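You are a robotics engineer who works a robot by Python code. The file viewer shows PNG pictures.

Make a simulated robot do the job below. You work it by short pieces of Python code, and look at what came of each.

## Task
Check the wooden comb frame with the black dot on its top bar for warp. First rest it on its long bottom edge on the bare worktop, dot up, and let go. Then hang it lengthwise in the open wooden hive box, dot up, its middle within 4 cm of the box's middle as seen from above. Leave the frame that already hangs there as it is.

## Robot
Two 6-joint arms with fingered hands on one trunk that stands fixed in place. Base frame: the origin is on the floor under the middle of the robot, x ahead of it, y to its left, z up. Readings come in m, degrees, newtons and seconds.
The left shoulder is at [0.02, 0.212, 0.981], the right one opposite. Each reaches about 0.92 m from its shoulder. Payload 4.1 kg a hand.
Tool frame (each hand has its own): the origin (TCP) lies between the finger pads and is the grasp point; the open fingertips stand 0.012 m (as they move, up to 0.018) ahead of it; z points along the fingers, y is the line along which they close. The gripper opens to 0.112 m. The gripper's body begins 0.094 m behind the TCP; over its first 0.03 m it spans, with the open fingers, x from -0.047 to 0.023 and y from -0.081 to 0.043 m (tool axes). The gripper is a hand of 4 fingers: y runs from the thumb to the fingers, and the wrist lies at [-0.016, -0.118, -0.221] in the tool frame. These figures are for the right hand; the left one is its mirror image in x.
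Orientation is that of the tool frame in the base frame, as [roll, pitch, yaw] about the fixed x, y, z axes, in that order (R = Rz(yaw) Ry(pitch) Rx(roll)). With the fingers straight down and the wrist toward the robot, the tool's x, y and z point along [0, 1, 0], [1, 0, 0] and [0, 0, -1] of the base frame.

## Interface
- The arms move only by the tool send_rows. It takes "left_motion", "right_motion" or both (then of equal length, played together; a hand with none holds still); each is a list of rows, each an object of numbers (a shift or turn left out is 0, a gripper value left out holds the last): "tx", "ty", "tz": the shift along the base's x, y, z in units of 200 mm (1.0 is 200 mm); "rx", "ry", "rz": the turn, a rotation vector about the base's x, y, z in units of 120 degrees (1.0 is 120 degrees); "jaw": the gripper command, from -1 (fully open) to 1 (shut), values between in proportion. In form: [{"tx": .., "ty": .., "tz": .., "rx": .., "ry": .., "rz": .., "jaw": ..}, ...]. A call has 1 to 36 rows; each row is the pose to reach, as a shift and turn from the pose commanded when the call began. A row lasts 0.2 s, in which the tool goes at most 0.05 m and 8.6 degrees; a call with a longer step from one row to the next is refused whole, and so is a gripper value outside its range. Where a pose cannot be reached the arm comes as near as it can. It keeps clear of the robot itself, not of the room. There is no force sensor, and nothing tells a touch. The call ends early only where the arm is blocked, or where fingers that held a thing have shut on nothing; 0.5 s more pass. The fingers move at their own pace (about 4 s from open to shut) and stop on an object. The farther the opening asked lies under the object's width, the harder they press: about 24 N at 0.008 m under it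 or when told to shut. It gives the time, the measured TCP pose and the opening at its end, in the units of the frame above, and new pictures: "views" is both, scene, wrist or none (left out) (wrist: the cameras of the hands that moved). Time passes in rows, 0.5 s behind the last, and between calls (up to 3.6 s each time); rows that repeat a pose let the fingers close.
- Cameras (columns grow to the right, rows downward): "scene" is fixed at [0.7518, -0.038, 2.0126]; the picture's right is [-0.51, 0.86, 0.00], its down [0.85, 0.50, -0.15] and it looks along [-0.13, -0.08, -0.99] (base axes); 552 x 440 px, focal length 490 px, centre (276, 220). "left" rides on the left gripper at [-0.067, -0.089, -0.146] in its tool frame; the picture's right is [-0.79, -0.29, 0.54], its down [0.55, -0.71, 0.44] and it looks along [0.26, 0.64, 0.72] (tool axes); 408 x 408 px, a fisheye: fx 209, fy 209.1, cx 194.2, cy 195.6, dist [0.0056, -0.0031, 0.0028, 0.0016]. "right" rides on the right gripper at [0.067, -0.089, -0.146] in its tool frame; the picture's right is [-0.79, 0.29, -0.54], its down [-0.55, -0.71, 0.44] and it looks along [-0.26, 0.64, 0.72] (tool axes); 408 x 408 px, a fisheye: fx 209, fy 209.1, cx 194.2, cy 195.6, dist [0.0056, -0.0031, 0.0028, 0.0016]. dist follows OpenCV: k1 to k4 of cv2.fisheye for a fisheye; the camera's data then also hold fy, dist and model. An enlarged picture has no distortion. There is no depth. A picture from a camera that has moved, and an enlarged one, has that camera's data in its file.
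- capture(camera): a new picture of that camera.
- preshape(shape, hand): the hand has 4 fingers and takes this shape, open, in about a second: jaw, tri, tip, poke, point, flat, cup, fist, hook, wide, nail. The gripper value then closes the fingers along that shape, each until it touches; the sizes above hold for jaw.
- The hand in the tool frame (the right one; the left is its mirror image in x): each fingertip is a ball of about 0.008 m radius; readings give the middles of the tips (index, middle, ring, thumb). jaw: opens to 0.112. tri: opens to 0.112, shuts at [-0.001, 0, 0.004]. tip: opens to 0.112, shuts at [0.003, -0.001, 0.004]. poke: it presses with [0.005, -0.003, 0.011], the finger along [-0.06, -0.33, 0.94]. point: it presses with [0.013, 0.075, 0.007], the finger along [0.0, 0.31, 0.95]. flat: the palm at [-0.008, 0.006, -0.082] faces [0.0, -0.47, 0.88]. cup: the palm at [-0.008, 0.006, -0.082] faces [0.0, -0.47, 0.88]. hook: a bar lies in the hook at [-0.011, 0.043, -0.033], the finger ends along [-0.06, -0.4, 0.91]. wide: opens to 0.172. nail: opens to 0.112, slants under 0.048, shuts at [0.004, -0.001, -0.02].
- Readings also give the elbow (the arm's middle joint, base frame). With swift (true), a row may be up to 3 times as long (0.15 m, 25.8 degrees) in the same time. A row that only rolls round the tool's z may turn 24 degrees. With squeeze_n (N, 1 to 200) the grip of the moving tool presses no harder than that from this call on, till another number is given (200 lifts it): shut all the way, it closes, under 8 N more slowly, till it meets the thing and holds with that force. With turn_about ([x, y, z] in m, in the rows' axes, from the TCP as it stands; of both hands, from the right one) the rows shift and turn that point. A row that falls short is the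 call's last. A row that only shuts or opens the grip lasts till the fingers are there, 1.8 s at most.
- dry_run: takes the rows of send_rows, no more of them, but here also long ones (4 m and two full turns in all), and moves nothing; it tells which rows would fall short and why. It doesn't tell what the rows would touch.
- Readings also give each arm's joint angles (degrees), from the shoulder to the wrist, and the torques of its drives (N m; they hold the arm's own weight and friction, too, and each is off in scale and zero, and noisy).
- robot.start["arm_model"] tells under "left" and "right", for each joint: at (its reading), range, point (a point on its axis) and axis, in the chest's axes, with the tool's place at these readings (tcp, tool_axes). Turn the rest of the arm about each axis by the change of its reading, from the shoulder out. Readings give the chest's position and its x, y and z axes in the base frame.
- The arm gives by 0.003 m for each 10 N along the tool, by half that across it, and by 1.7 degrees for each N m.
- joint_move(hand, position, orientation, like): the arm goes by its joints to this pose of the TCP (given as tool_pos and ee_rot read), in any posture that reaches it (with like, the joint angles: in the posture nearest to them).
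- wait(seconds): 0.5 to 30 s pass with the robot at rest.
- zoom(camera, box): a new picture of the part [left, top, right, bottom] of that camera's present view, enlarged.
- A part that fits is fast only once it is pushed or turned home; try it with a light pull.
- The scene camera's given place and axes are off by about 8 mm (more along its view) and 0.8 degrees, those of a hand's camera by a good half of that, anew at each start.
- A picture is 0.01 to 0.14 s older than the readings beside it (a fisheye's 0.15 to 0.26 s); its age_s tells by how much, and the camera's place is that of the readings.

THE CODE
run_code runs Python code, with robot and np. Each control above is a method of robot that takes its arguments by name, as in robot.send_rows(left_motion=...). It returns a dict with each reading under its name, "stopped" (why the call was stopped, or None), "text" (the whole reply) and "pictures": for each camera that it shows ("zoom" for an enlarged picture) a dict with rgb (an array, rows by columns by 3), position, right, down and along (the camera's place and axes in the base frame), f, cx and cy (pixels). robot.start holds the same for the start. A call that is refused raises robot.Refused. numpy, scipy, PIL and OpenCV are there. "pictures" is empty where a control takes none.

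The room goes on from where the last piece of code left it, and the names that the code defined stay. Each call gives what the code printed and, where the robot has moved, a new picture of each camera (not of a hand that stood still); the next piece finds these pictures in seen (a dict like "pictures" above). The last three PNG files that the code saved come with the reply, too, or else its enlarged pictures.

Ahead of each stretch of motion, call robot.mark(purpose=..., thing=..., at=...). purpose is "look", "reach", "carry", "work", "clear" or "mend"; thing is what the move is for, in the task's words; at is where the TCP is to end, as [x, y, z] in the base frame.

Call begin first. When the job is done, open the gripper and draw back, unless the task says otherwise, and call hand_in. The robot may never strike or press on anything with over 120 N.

Request:
begin()

```text
The code runs in /workdir/runs/start0.
clock: 0.0
left_tool_pos: [0.3129, 0.0692, 1.3051]
left_ee_rot: [180.0, 0.0, 77.9]
left_grip_width: 0.112
left_shape: jaw
left_fingertips: [[-0.0119, 0.0626, 0.0034], [0.0108, 0.064, 0.0034], [0.0342, 0.0636, 0.0001], [0.0, -0.0636, 0.0019]]
left_joint angles: [-65.9, 4.1, 0.0, 78.4, -36.9, 90.3, 44.7]
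left_joint torques: [-1.21, -2.11, -0.03, -4.12, -1.06, -0.72, 0.04]
left_elbow: [0.0457, 0.2866, 1.3457]
right_tool_pos: [0.397, -0.2418, 1.2422]
right_ee_rot: [180.0, 0.0, 77.9]
right_grip_width: 0.1116
right_shape: jaw
right_fingertips: [[0.012, 0.0634, 0.0041], [-0.0107, 0.064, 0.0039], [-0.0331, 0.0641, -0.0001], [-0.0007, -0.0645, 0.0015]]
right_joint angles: [-38.3, -3.7, 0.0, 92.3, -43.4, 78.4, 47.8]
right_joint torques: [-2.27, -2.91, -0.95, -5.95, -1.06, -0.52, 0.06]
right_elbow: [0.0313, -0.3329, 1.335]
chest position: [-0.0004, -0.0, 0.9808]
chest axes: [[1.0, 0.0, 0.0], [0.0, 1.0, 0.0], [0.0, 0.0, 1.0]]
at 0 s; pictures: scene, right, left
```

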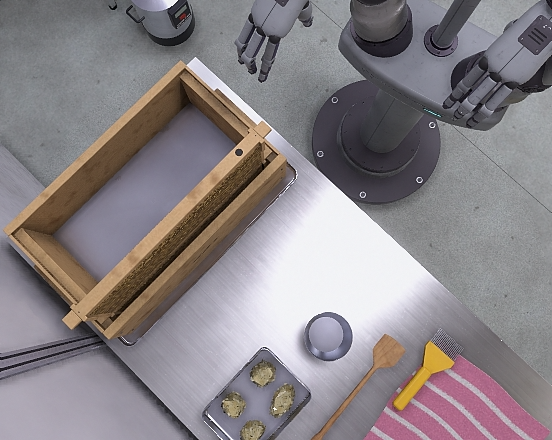

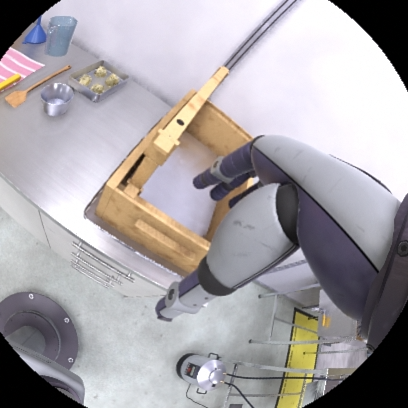

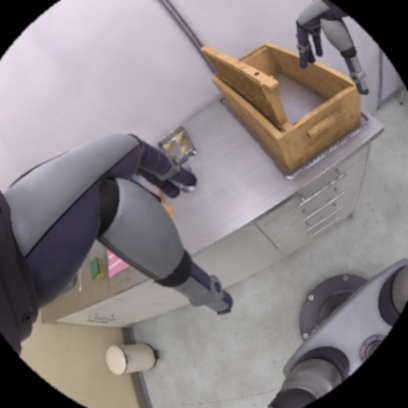

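```python
from PIL import Image
import cv2
print(robot.start.keys())
for k,v in robot.start['pictures'].items():
    print(k,{a:b for a,b in v.items() if a!='rgb'})
print(robot.start['arm_model'])
z1=robot.zoom(camera='scene',box=[0,50,310,360])
z2=robot.zoom(camera='left',box=[190,25,380,195])
z3=robot.zoom(camera='right',box=[70,55,290,295])
for z in (z1,z2,z3):
    print({a:b for a,b in z['pictures']['zoom'].items() if a!='rgb'}, z['pictures']['zoom']['rgb'].shape)
```

```text
dict_keys(['stopped', 'text', 'clock', 'left_tool_pos', 'left_ee_rot', 'left_grip_width', 'left_shape', 'left_fingertips', 'left_joint angles', 'left_joint torques', 'left_elbow', 'right_tool_pos', 'right_ee_rot', 'right_grip_width', 'right_shape', 'right_fingertips', 'right_joint angles', 'right_joint torques', 'right_elbow', 'chest position', 'chest axes', 'pictures', 'arm_model'])
scene {'position': array([ 0.7518, -0.038 ,  2.0126]), 'right': array([-0.5064,  0.8623,  0.    ]), 'down': array([ 0.8526,  0.5007, -0.1495]), 'along': array([-0.1289, -0.0757, -0.9888]), 'f': 489.8, 'cx': 276.0, 'cy': 220.0, 'age_s': 0.088}
right {'position': array([ 0.3235, -0.1571,  1.3878]), 'right': array([ 0.1136, -0.8347,  0.5388]), 'down': array([-0.8102, -0.3918, -0.436 ]), 'along': array([ 0.5751, -0.387 , -0.7208]), 'f': 209.0, 'cx': 194.2, 'cy': 195.6, 'fy': 209.1, 'dist': array([ 0.0056, -0.0031,  0.0028,  0.0016]), 'model': 'fisheye', 'age_s': 0.225}
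left {'position': array([0.2125, 0.0236, 1.4509]), 'right': array([-0.4461, -0.7139, -0.5397]), 'down': array([-0.5789,  0.6901, -0.4344]), 'along': array([ 0.6826,  0.1186, -0.7211]), 'f': 209.0, 'cx': 194.2, 'cy': 195.6, 'fy': 209.1, 'dist': array([ 0.0056, -0.0031,  0.0028,  0.0016]), 'model': 'fisheye', 'age_s': 0.162}
{'left': {'at': [-65.89, 4.13, 0.0, 78.44, -36.91, 90.29, 44.66], 'range': [[-129.0, 129.0], [-84.0, 118.0], [0.0, 0.0], [2.0, 147.0], [-164.0, 164.0], [-115.0, 115.0], [-172.0, 172.0]], 'point': [[0.02, 0.1566, -0.1514], [0.02, 0.2119, 0.0], [0.0233, 0.2432, 0.1071], [0.0457, 0.2843, 0.366], [0.0802, 0.2283, 0.4372], [0.2012, 0.1106, 0.5461], [0.2424, 0.1017, 0.4902]], 'axis': [[0.0, 0.3429, 0.9394], [0.9128, 0.3837, -0.1401], [0.0, 0.0, 0.0], [0.9128, 0.3837, -0.1401], [-0.4051, 0.8058, -0.432], [0.6981, 0.5777, 0.423], [-0.5884, 0.1262, 0.7987]], 'slides': [False, False, False, False, False, False, False], 'tcp': [0.3133, 0.0697, 0.3248], 'tool_axes': [[0.2097, 0.9778, 0.0001], [0.9778, -0.2097, -0.0001], [-0.0001, 0.0001, -1.0]]}, 'right': {'at': [-38.33, -3.69, 0.0, 92.26, -43.37, 78.43, 47.78], 'range': [[-129.0, 129.0], [-84.0, 118.0], [0.0, 0.0], [2.0, 147.0], [-164.0, 164.0], [-115.0, 115.0], [-172.0, 172.0]], 'point': [[0.02, -0.1566, -0.1514], [0.02, -0.2119, 0.0], [0.0144, -0.2543, 0.1032], [0.0297, -0.3329, 0.3537], [0.0994, -0.2943, 0.4089], [0.2765, -0.2336, 0.4818], [0.3177, -0.2425, 0.4259]], 'axis': [[0.0, 0.3429, -0.9394], [-0.6202, 0.7369, 0.269], [0.0, 0.0, 0.0], [-0.6202, 0.7369, 0.269], [0.7842, 0.5739, 0.2361], [-0.4374, 0.7811, -0.4457], [0.5884, -0.1262, -0.7986]], 'slides': [False, False, False, False, False, False, False], 'tcp': [0.3955, -0.2423, 0.2605], 'tool_axes': [[0.2096, 0.9778, 0.0], [0.9778, -0.2096, 0.0], [0.0, 0.0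, -1.0]]}}
{'position': array([ 0.7518, -0.038 ,  2.0126]), 'right': array([-0.5064,  0.8623,  0.    ]), 'down': array([ 0.8526,  0.5007, -0.1495]), 'along': array([-0.1289, -0.0757, -0.9888]), 'f': 695.2, 'cx': 391.7, 'cy': 241.3, 'age_s': 0.088} (440, 552, 3)
{'position': array([0.2125, 0.0236, 1.4509]), 'right': array([-0.4461, -0.7139, -0.5397]), 'down': array([-0.5789,  0.6901, -0.4344]), 'along': array([ 0.6826,  0.1186, -0.7211]), 'f': 188.0, 'cx': 4.7, 'cy': 402.9, 'age_s': 0.162} (408, 408, 3)
{'position': array([ 0.3235, -0.1571,  1.3878]), 'right': array([ 0.1136, -0.8347,  0.5388]), 'down': array([-0.8102, -0.3918, -0.436 ]), 'along': array([ 0.5751, -0.387 , -0.7208]), 'f': 267.7, 'cx': 234.6, 'cy': 249.2, 'age_s': 0.225} (408, 408, 3)
at 0 s; pictures: 002_zoom.png, 003_zoom.png, 004_zoom.png
```

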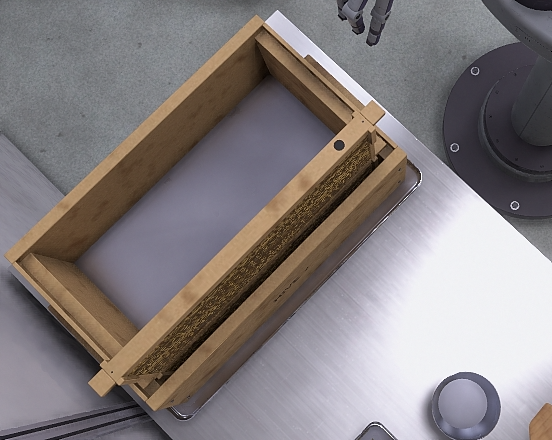

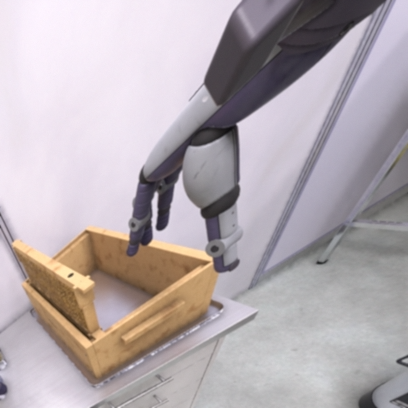

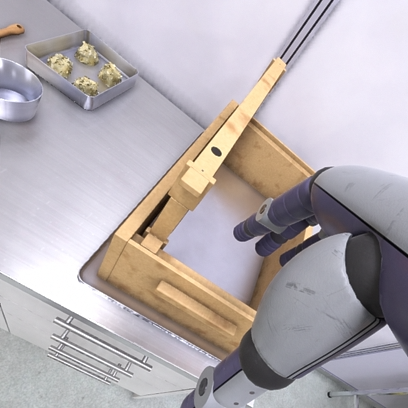

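```python
def Z(cam,box,name=None,scale=2):
    z=robot.zoom(camera=cam,box=box)['pictures']['zoom']
    if name:
        im=Image.fromarray(z['rgb'].astype(np.uint8)); im=im.resize((im.width*scale,im.height*scale),Image.BICUBIC); im.save(name)
    return z
zs1=Z('scene',[205,105,305,185],'a.png')
zr1=Z('right',[105,115,200,210],'b.png')
zl1=Z('left',[192,35,312,155],'c.png')
```

```text
at 0 s; pictures: a.png, b.png, c.png
```

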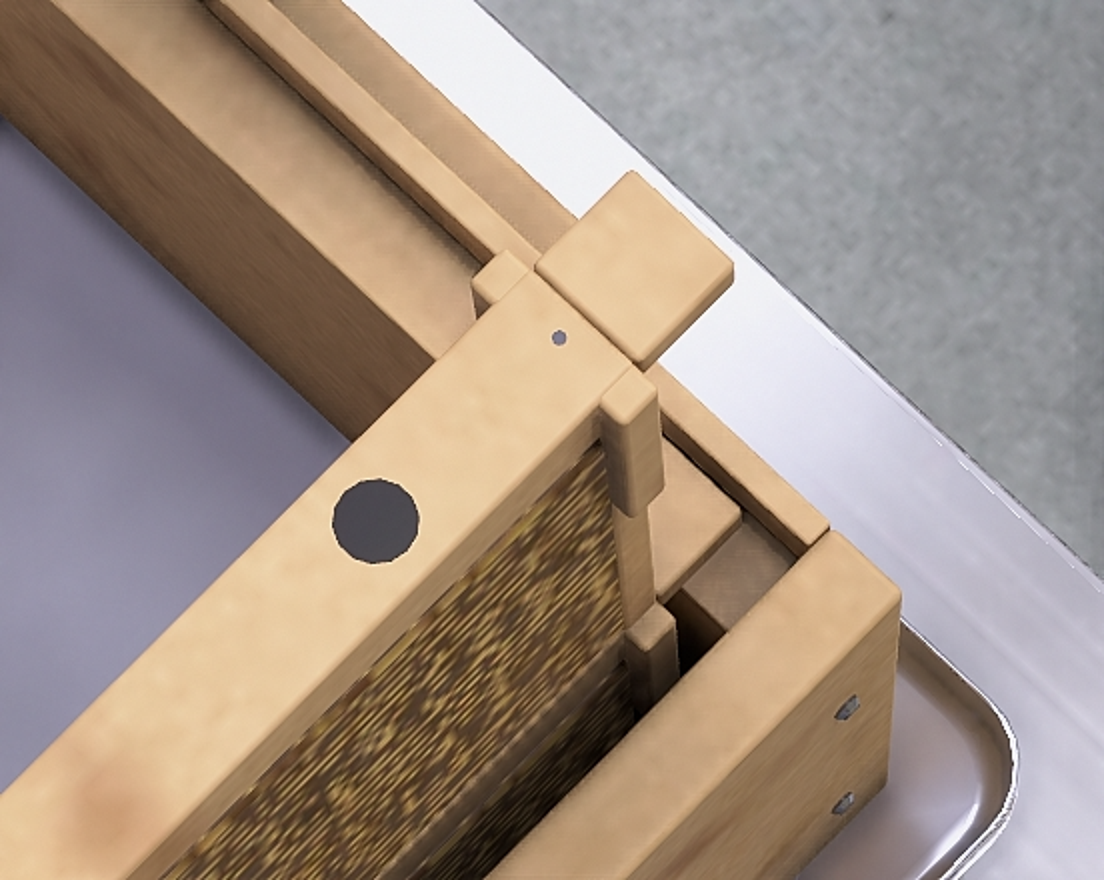

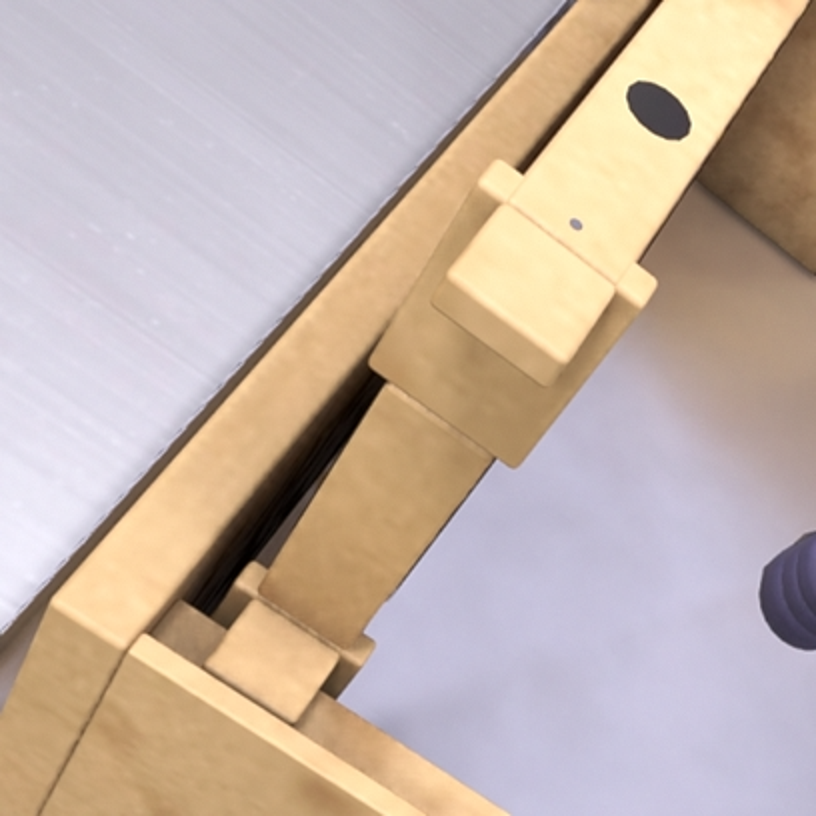

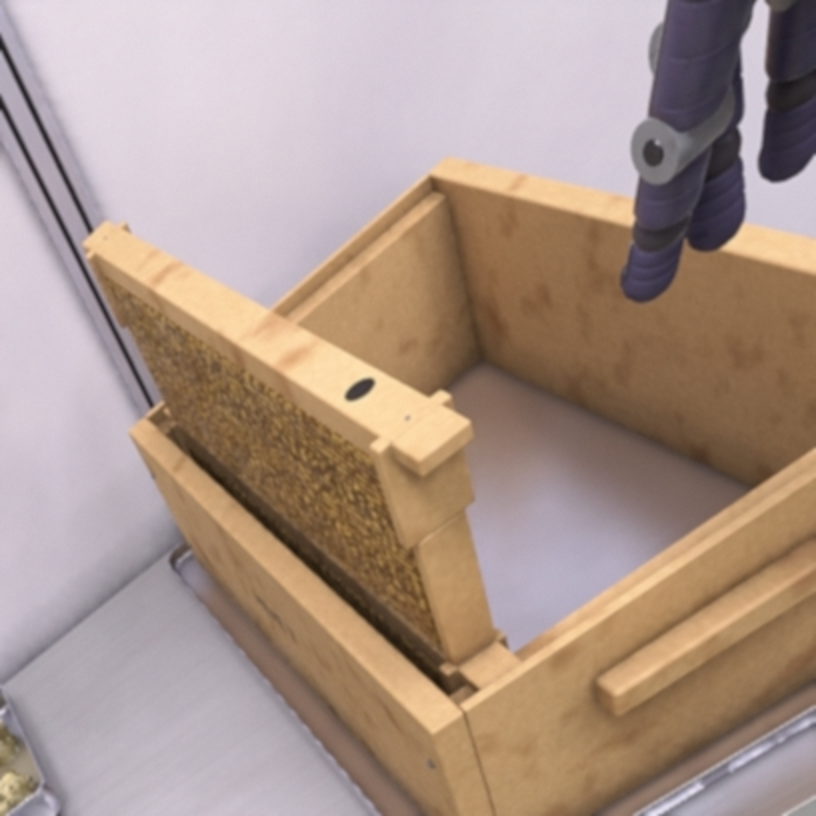

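```python
def ray(p,u,v,s=1):
    if s!=1:
        u=u/s; v=v/s
    if p.get('model')=='fisheye':
        K=np.array([[p['f'],0,p['cx']],[0,p['fy'],p['cy']],[0,0,1.]])
        x,y=cv2.fisheye.undistortPoints(np.array([[[u,v]]],float),K,np.array(p['dist'],float))[0,0]
    else:
        x=(u-p['cx'])/p['f']; y=(v-p['cy'])/p['f']
    d=x*np.array(p['right'])+y*np.array(p['down'])+np.array(p['along'])
    return np.array(p['position']),d/np.linalg.norm(d)
def tri(*rays):
    A=np.zeros((3,3));b=np.zeros(3)
    for o,d in rays:
        M=np.eye(3)-np.outer(d,d);A+=M;b+=M@o
    X=np.linalg.solve(A,b)
    return X.round(4),[round(float(np.linalg.norm(np.cross(X-o,d))),4) for o,d in rays]
def onz(r,z):
    o,d=r; return (o+d*(z-o[2])/d[2]).round(4)
def proj(p,X,s=1):
    d=np.array(X)-p['position']; c=np.array([d@p['right'],d@p['down'],d@p['along']])
    if p.get('model')=='fisheye':
        r=np.hypot(c[0],c[1]);th=np.arctan2(r,c[2]);k=p['dist']
        td=th*(1+k[0]*th**2+k[1]*th**4+k[2]*th**6+k[3]*th**8)
        return np.array([p['cx']+p['f']*td*c[0]/r,p['cy']+p['fy']*td*c[1]/r])*s
    return np.array([p['cx']+p['f']*c[0]/c[2],p['cy']+p['f']*c[1]/c[2]])*s
F={'dot':[(375.5,521),(659,111),(360,389)],'nail':[(559,337.5),(576,224),(408,417.5)],
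'lug-':[(633,171),(564,364),(472,423)],'lug+':[(734,265),(447,277),(421,457)],'boxNL':[(899,592),(53,603),(444,731)],
'boxNLin':[(833,531),(127,647),(463,706)],'hang lug+':[(740,512),(206,664),None]}
for k,v in F.items():
    rs=[ray(p,*uv,2) for p,uv in zip((zs1,zr1,zl1),v) if uv]
    print(k,tri(*rs), tri(*rs[1:]) if len(rs)>2 else '')
zs2=Z('scene',[45,270,145,350],'a.png')
zr2=Z('right',[175,55,255,135],'b.png')
zl2=Z('left',[195,35,275,115],'c.png')
```

```text
dot (array([ 0.5783, -0.2131,  1.2088]), [0.0008, 0.0021, 0.0025]) (array([ 0.5733, -0.2114,  1.2121]), [0.0021, 0.0021])
nail (array([ 0.5387, -0.2038,  1.2085]), [0.0008, 0.0021, 0.0025]) (array([ 0.5357, -0.2029,  1.2108]), [0.0021, 0.0021])
lug- (array([ 0.5092, -0.2084,  1.2066]), [0.0011, 0.0022, 0.0026]) (array([ 0.5075, -0.2081,  1.2081]), [0.0023, 0.0023])
lug+ (array([ 0.5143, -0.187 ,  1.2076]), [0.0014, 0.0014, 0.0025]) (array([ 0.5101, -0.186 ,  1.2111]), [0.0016, 0.0016])
boxNL (array([ 0.5123, -0.1556,  1.073 ]), [0.0019, 0.0033, 0.0048]) (array([ 0.508 , -0.1553,  1.0788]), [0.0037, 0.0037])
boxNLin (array([ 0.5098, -0.1709,  1.0764]), [0.0016, 0.0007, 0.0019]) (array([ 0.5078, -0.171 ,  1.0791]), [0.0011, 0.0011])
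hang lug+ (array([ 0.5153, -0.1864,  1.0744]), [0.0005, 0.0005])
at 0 s; pictures: a.png, b.png, c.png
```

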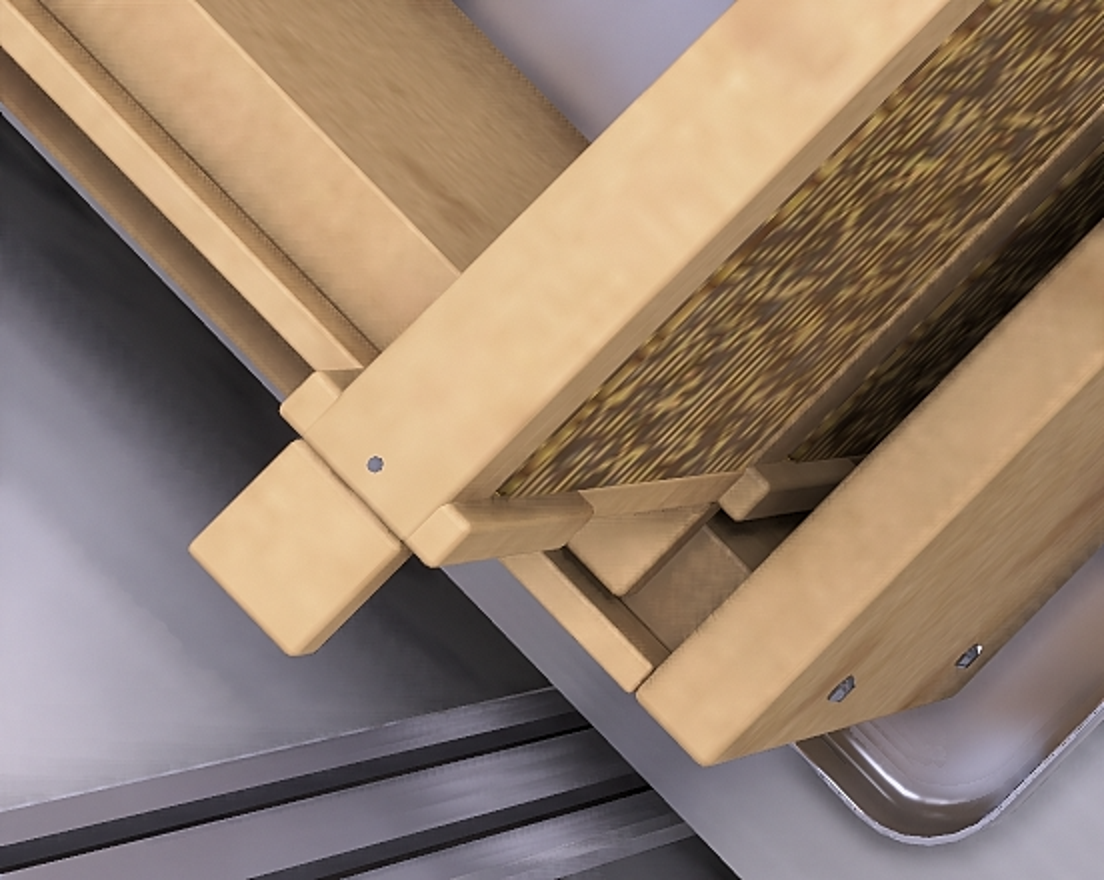

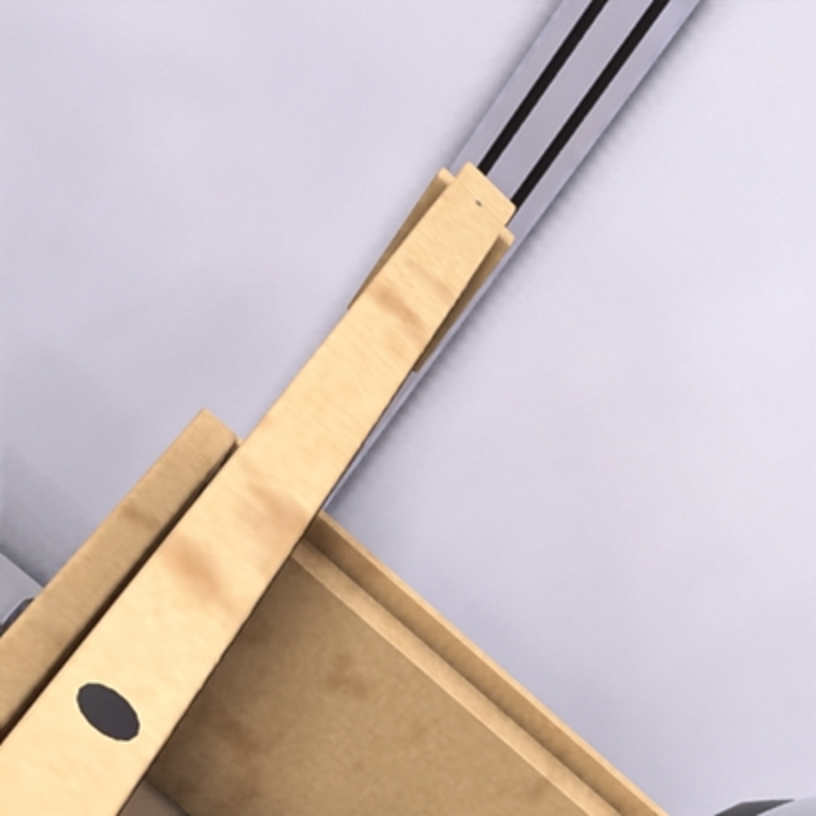

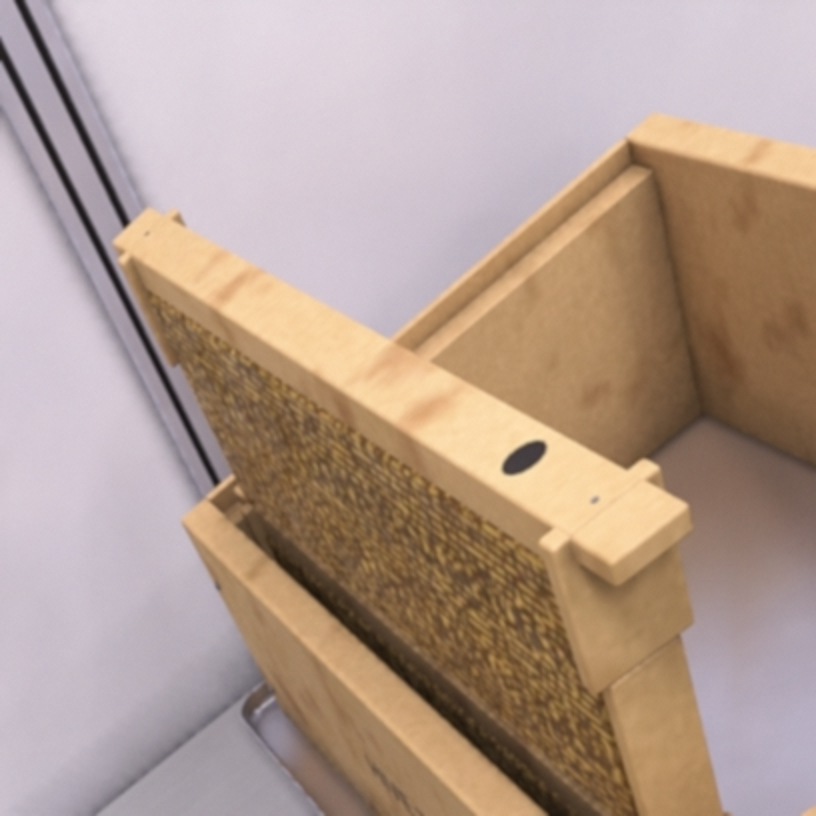

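```python
F2={'nail2':[(375,464),(479,203.5),(147,233.5)],'flug-':[(190,549),(516,208),(151,209)],'flug+':[(295,657),(469,162),(114,243)],
'boxFL':[(704,765),(205,409),(183,520)],'boxFLin':[(637,695),(238,437),(210,497)]}
for k,v in F2.items():
    rs=[ray(p,*uv,2) for p,uv in zip((zs2,zr2,zl2),v) if uv]
    print(k,tri(*rs), tri(*rs[1:]) if len(rs)>2 else '')
zs3=Z('scene',[110,150,470,440],'a.png')
zr3=Z('right',[0,40,160,240],'b.png')
zl3=Z('left',[150,90,390,250],'c.png')
```

```text
nail2 (array([ 0.9365, -0.2966,  1.2112]), [0.0008, 0.0037, 0.004]) (array([ 0.9056, -0.2865,  1.2205]), [0.002, 0.002])
flug- (array([ 0.9604, -0.3137,  1.2102]), [0.0009, 0.0043, 0.0048]) (array([ 0.9231, -0.3011,  1.2211]), [0.0025, 0.0025])
flug+ (array([ 0.9654, -0.292 ,  1.2103]), [0.001, 0.004, 0.0046]) (array([ 0.9306, -0.2814,  1.2204]), [0.0023, 0.0023])
boxFL (array([ 0.9809, -0.2638,  1.0775]), [0.0007, 0.004, 0.0043]) (array([ 0.9534, -0.2564,  1.0904]), [0.0029, 0.0029])
boxFLin (array([ 0.9766, -0.2807,  1.0778]), [0.0012, 0.0045, 0.0054]) (array([ 0.9401, -0.2705,  1.095 ]), [0.0032, 0.0032])
at 0 s; pictures: a.png, b.png, c.png
```

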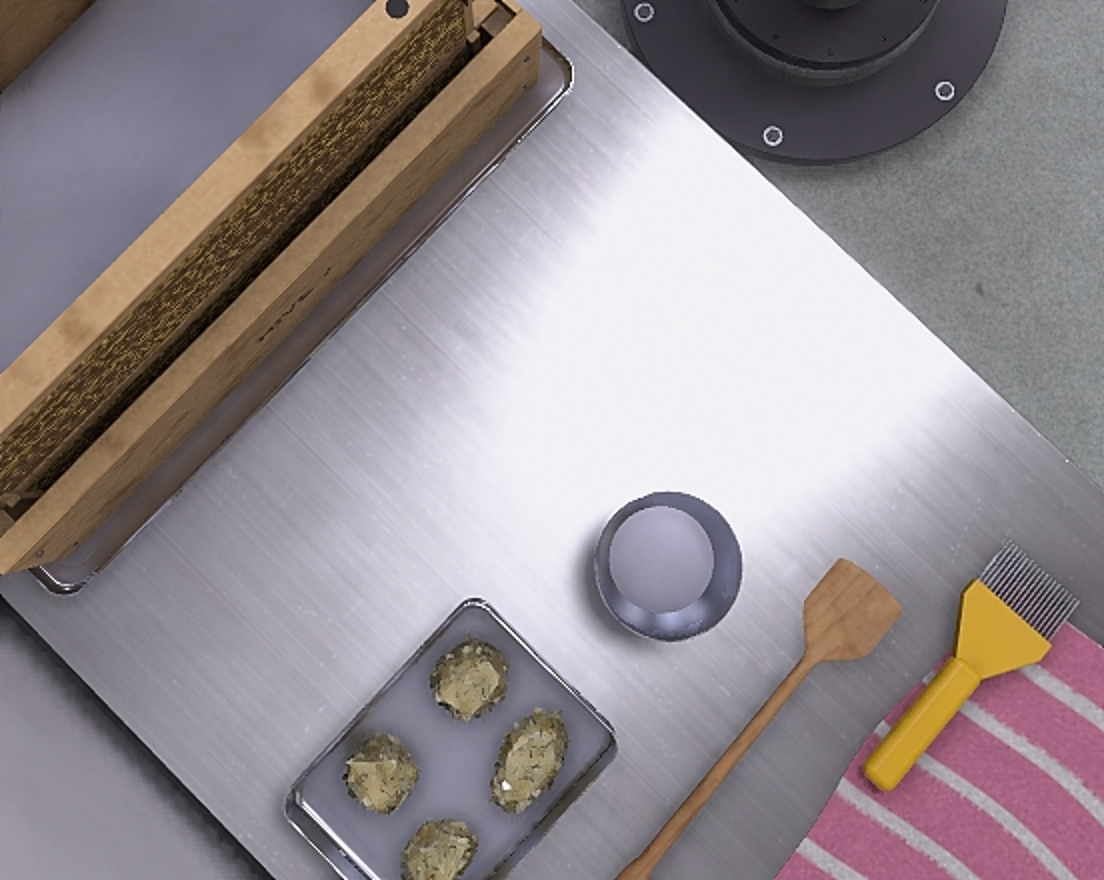

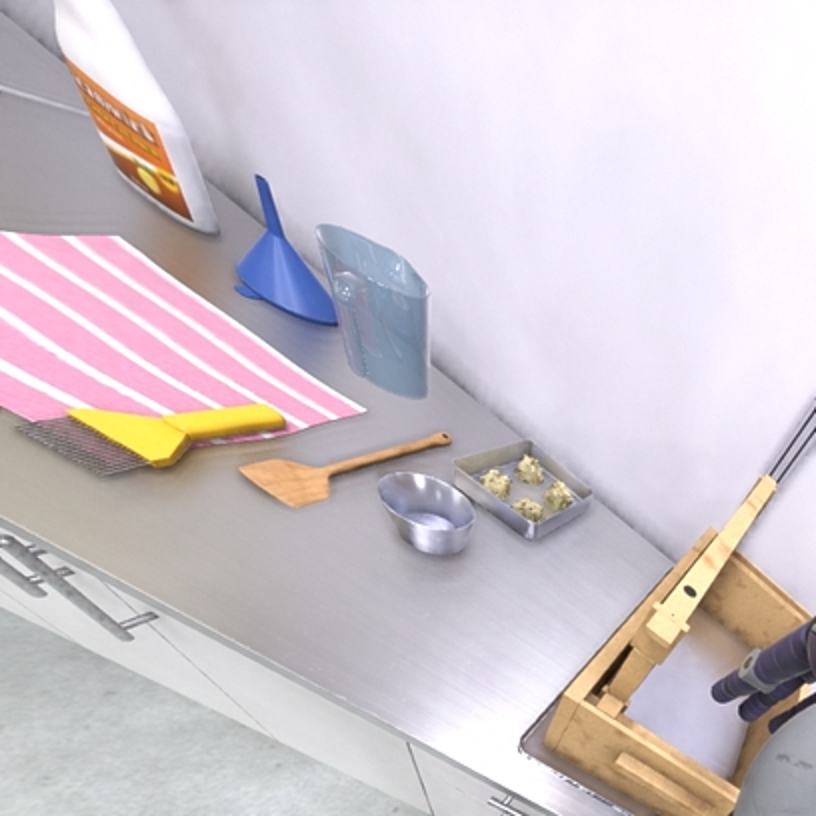

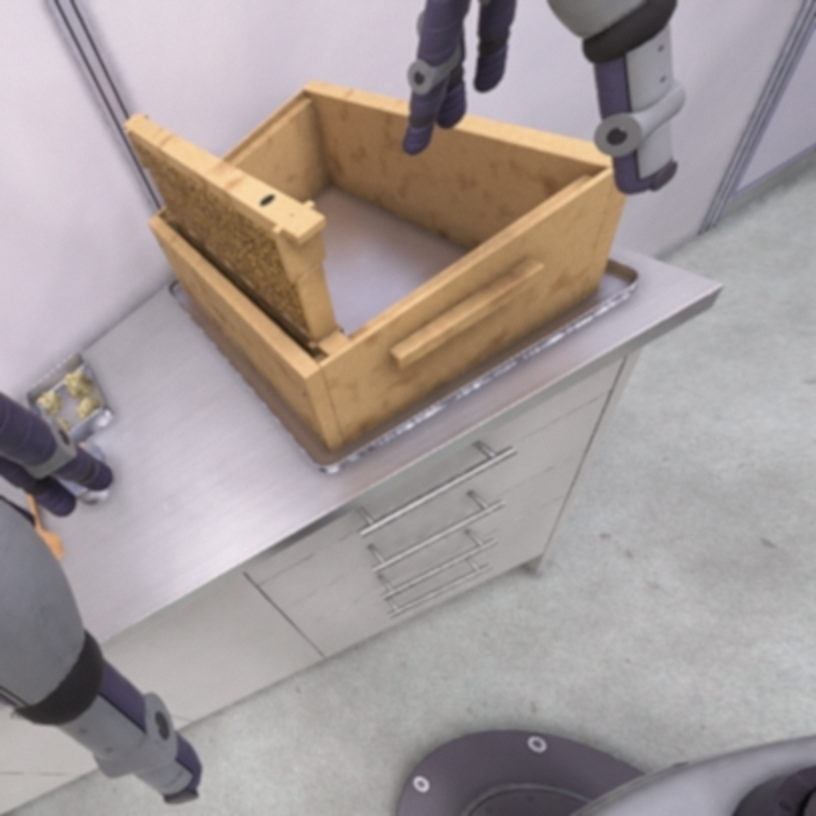

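```python
zs4=Z('scene',[145,45,245,125],'a.png')
zl4=Z('left',[325,75,395,145],'b.png')
zs5=Z('scene',[0,190,100,270],'c.png')
```

```text
at 0 s; pictures: a.png, b.png, c.png
```

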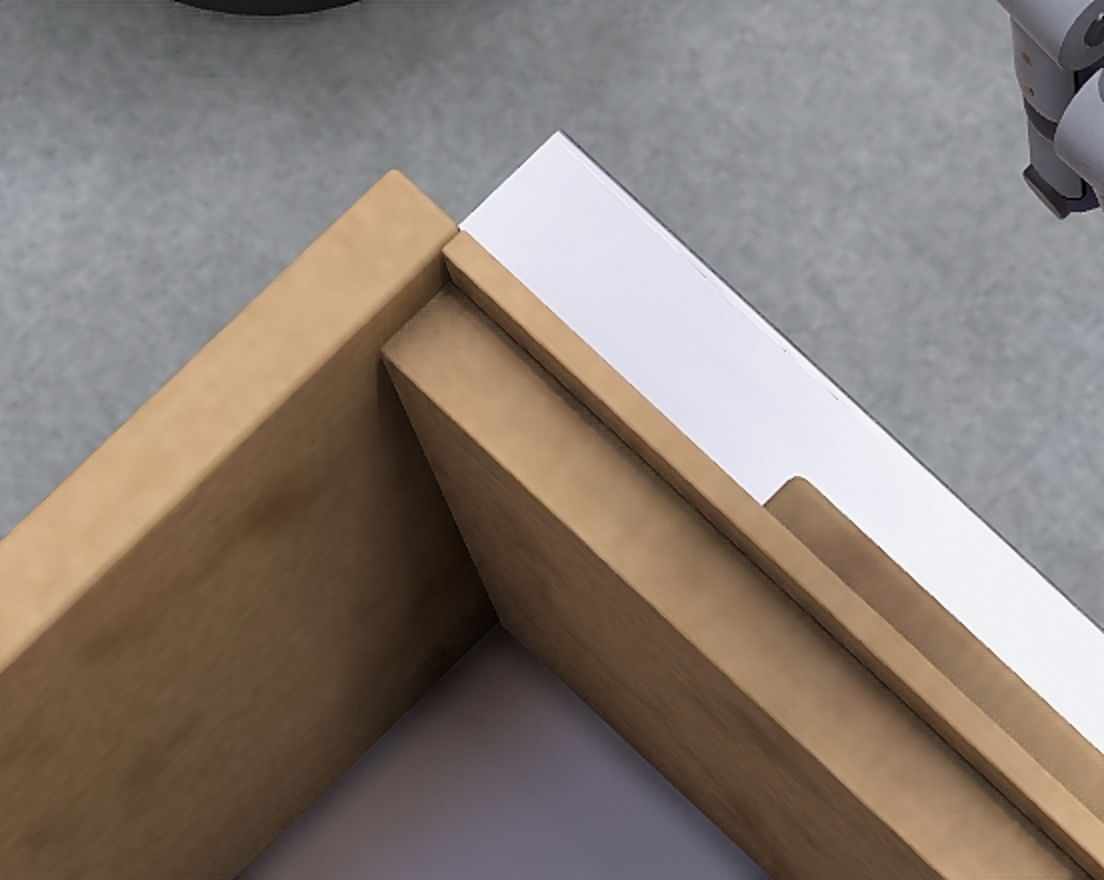

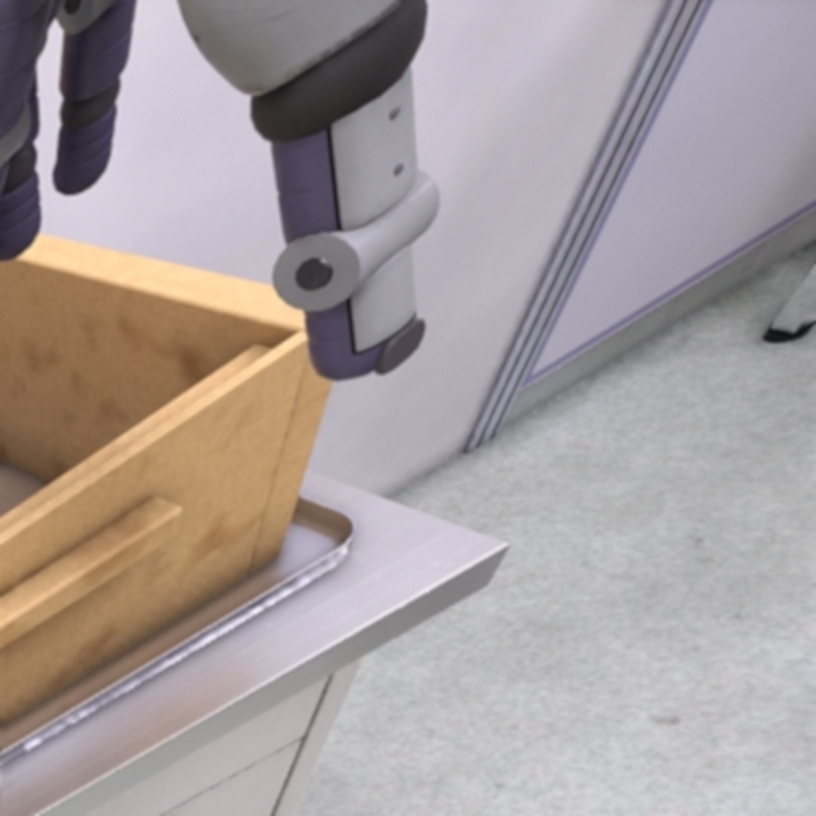

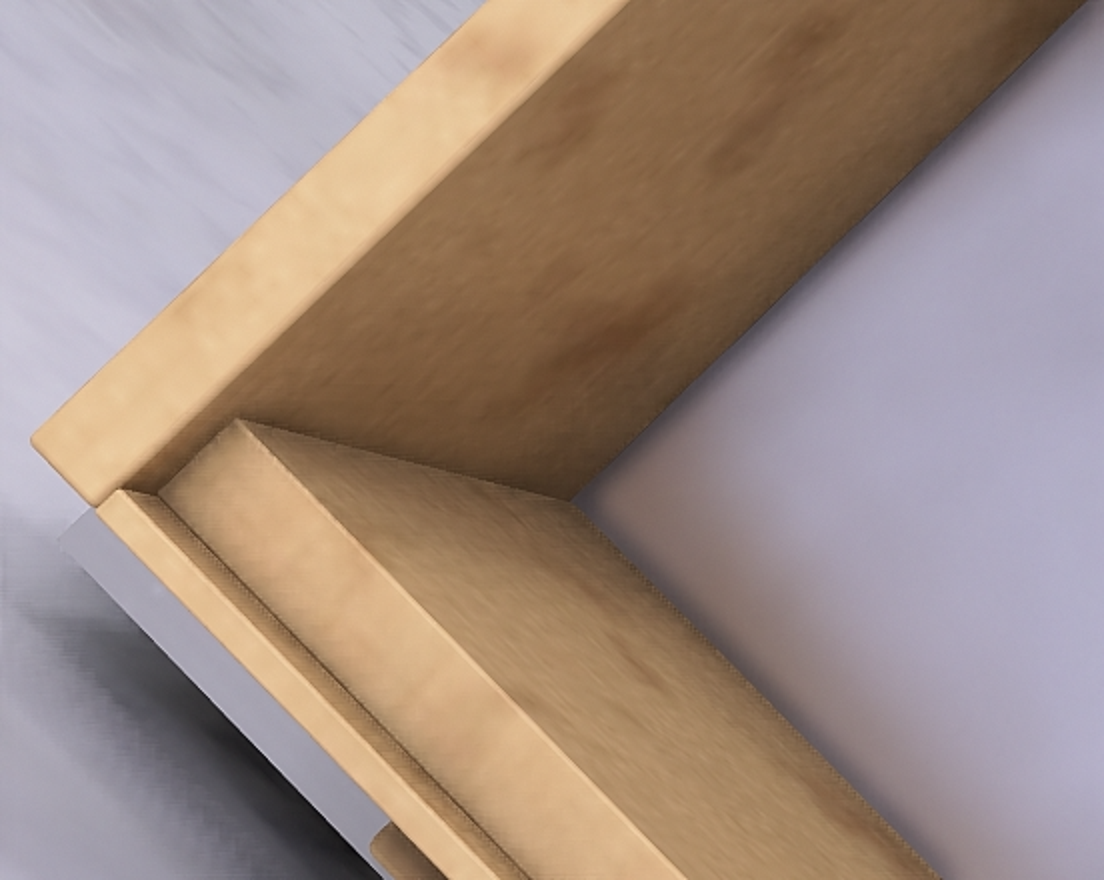

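```python
zs6=Z('scene',[295,300,470,440],'a.png')
zr6=Z('right',[0,50,80,130],'b.png')
zr7=Z('right',[70,180,170,280],'c.png')
```

```text
at 0 s; pictures: a.png, b.png, c.png
```

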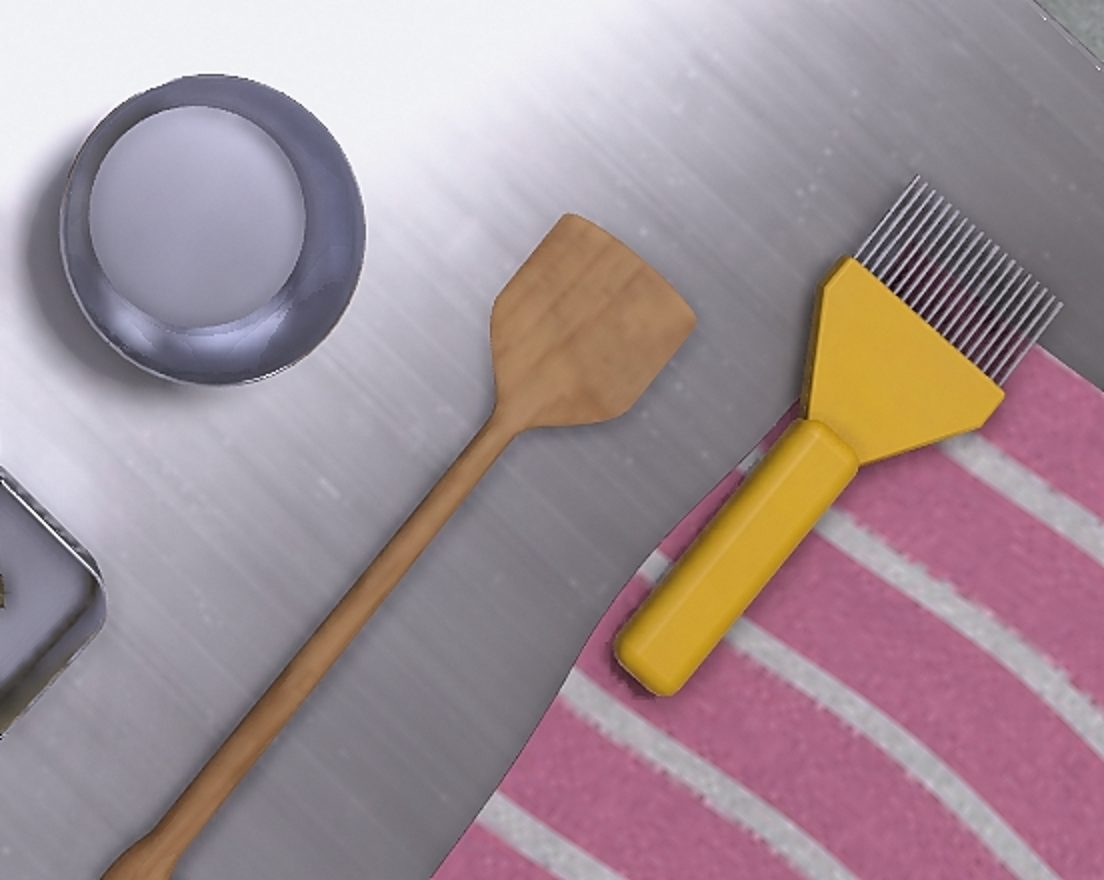

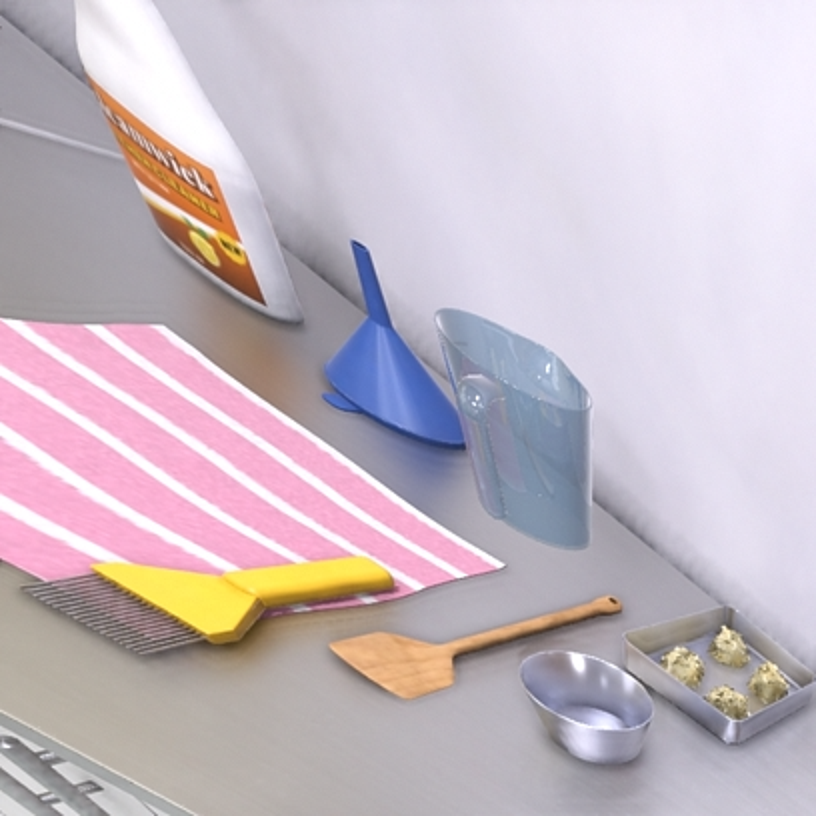

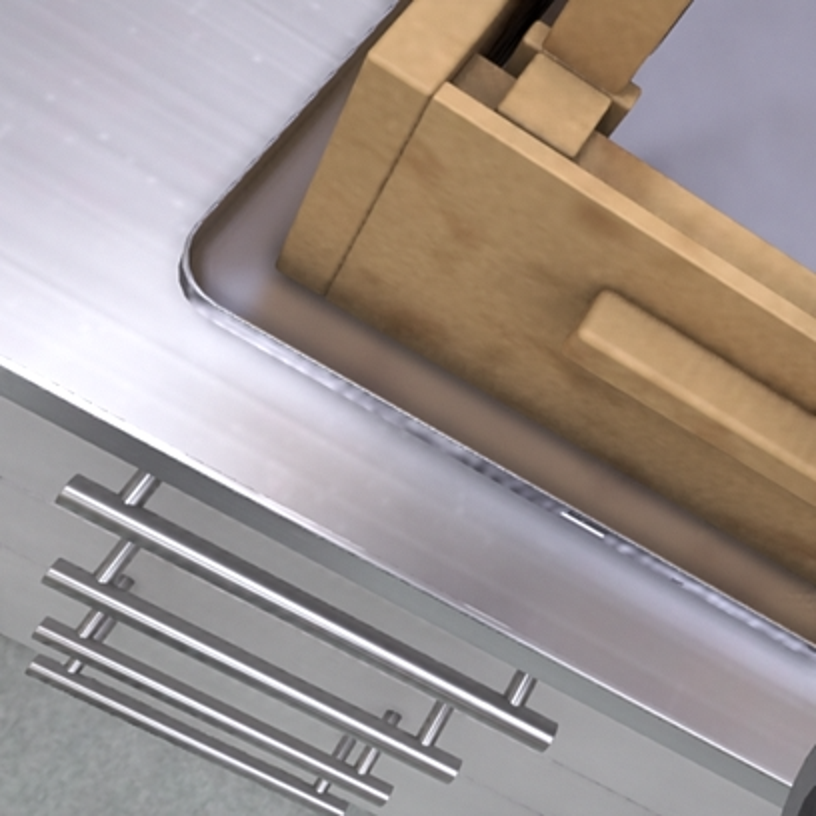

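```python
zs8=Z('scene',[295,75,460,207],'a.png')
zr8=Z('right',[10,280,100,370],'b.png')
zl8=Z('left',[290,265,370,345],'c.png')
```

```text
at 0 s; pictures: a.png, b.png, c.png
```

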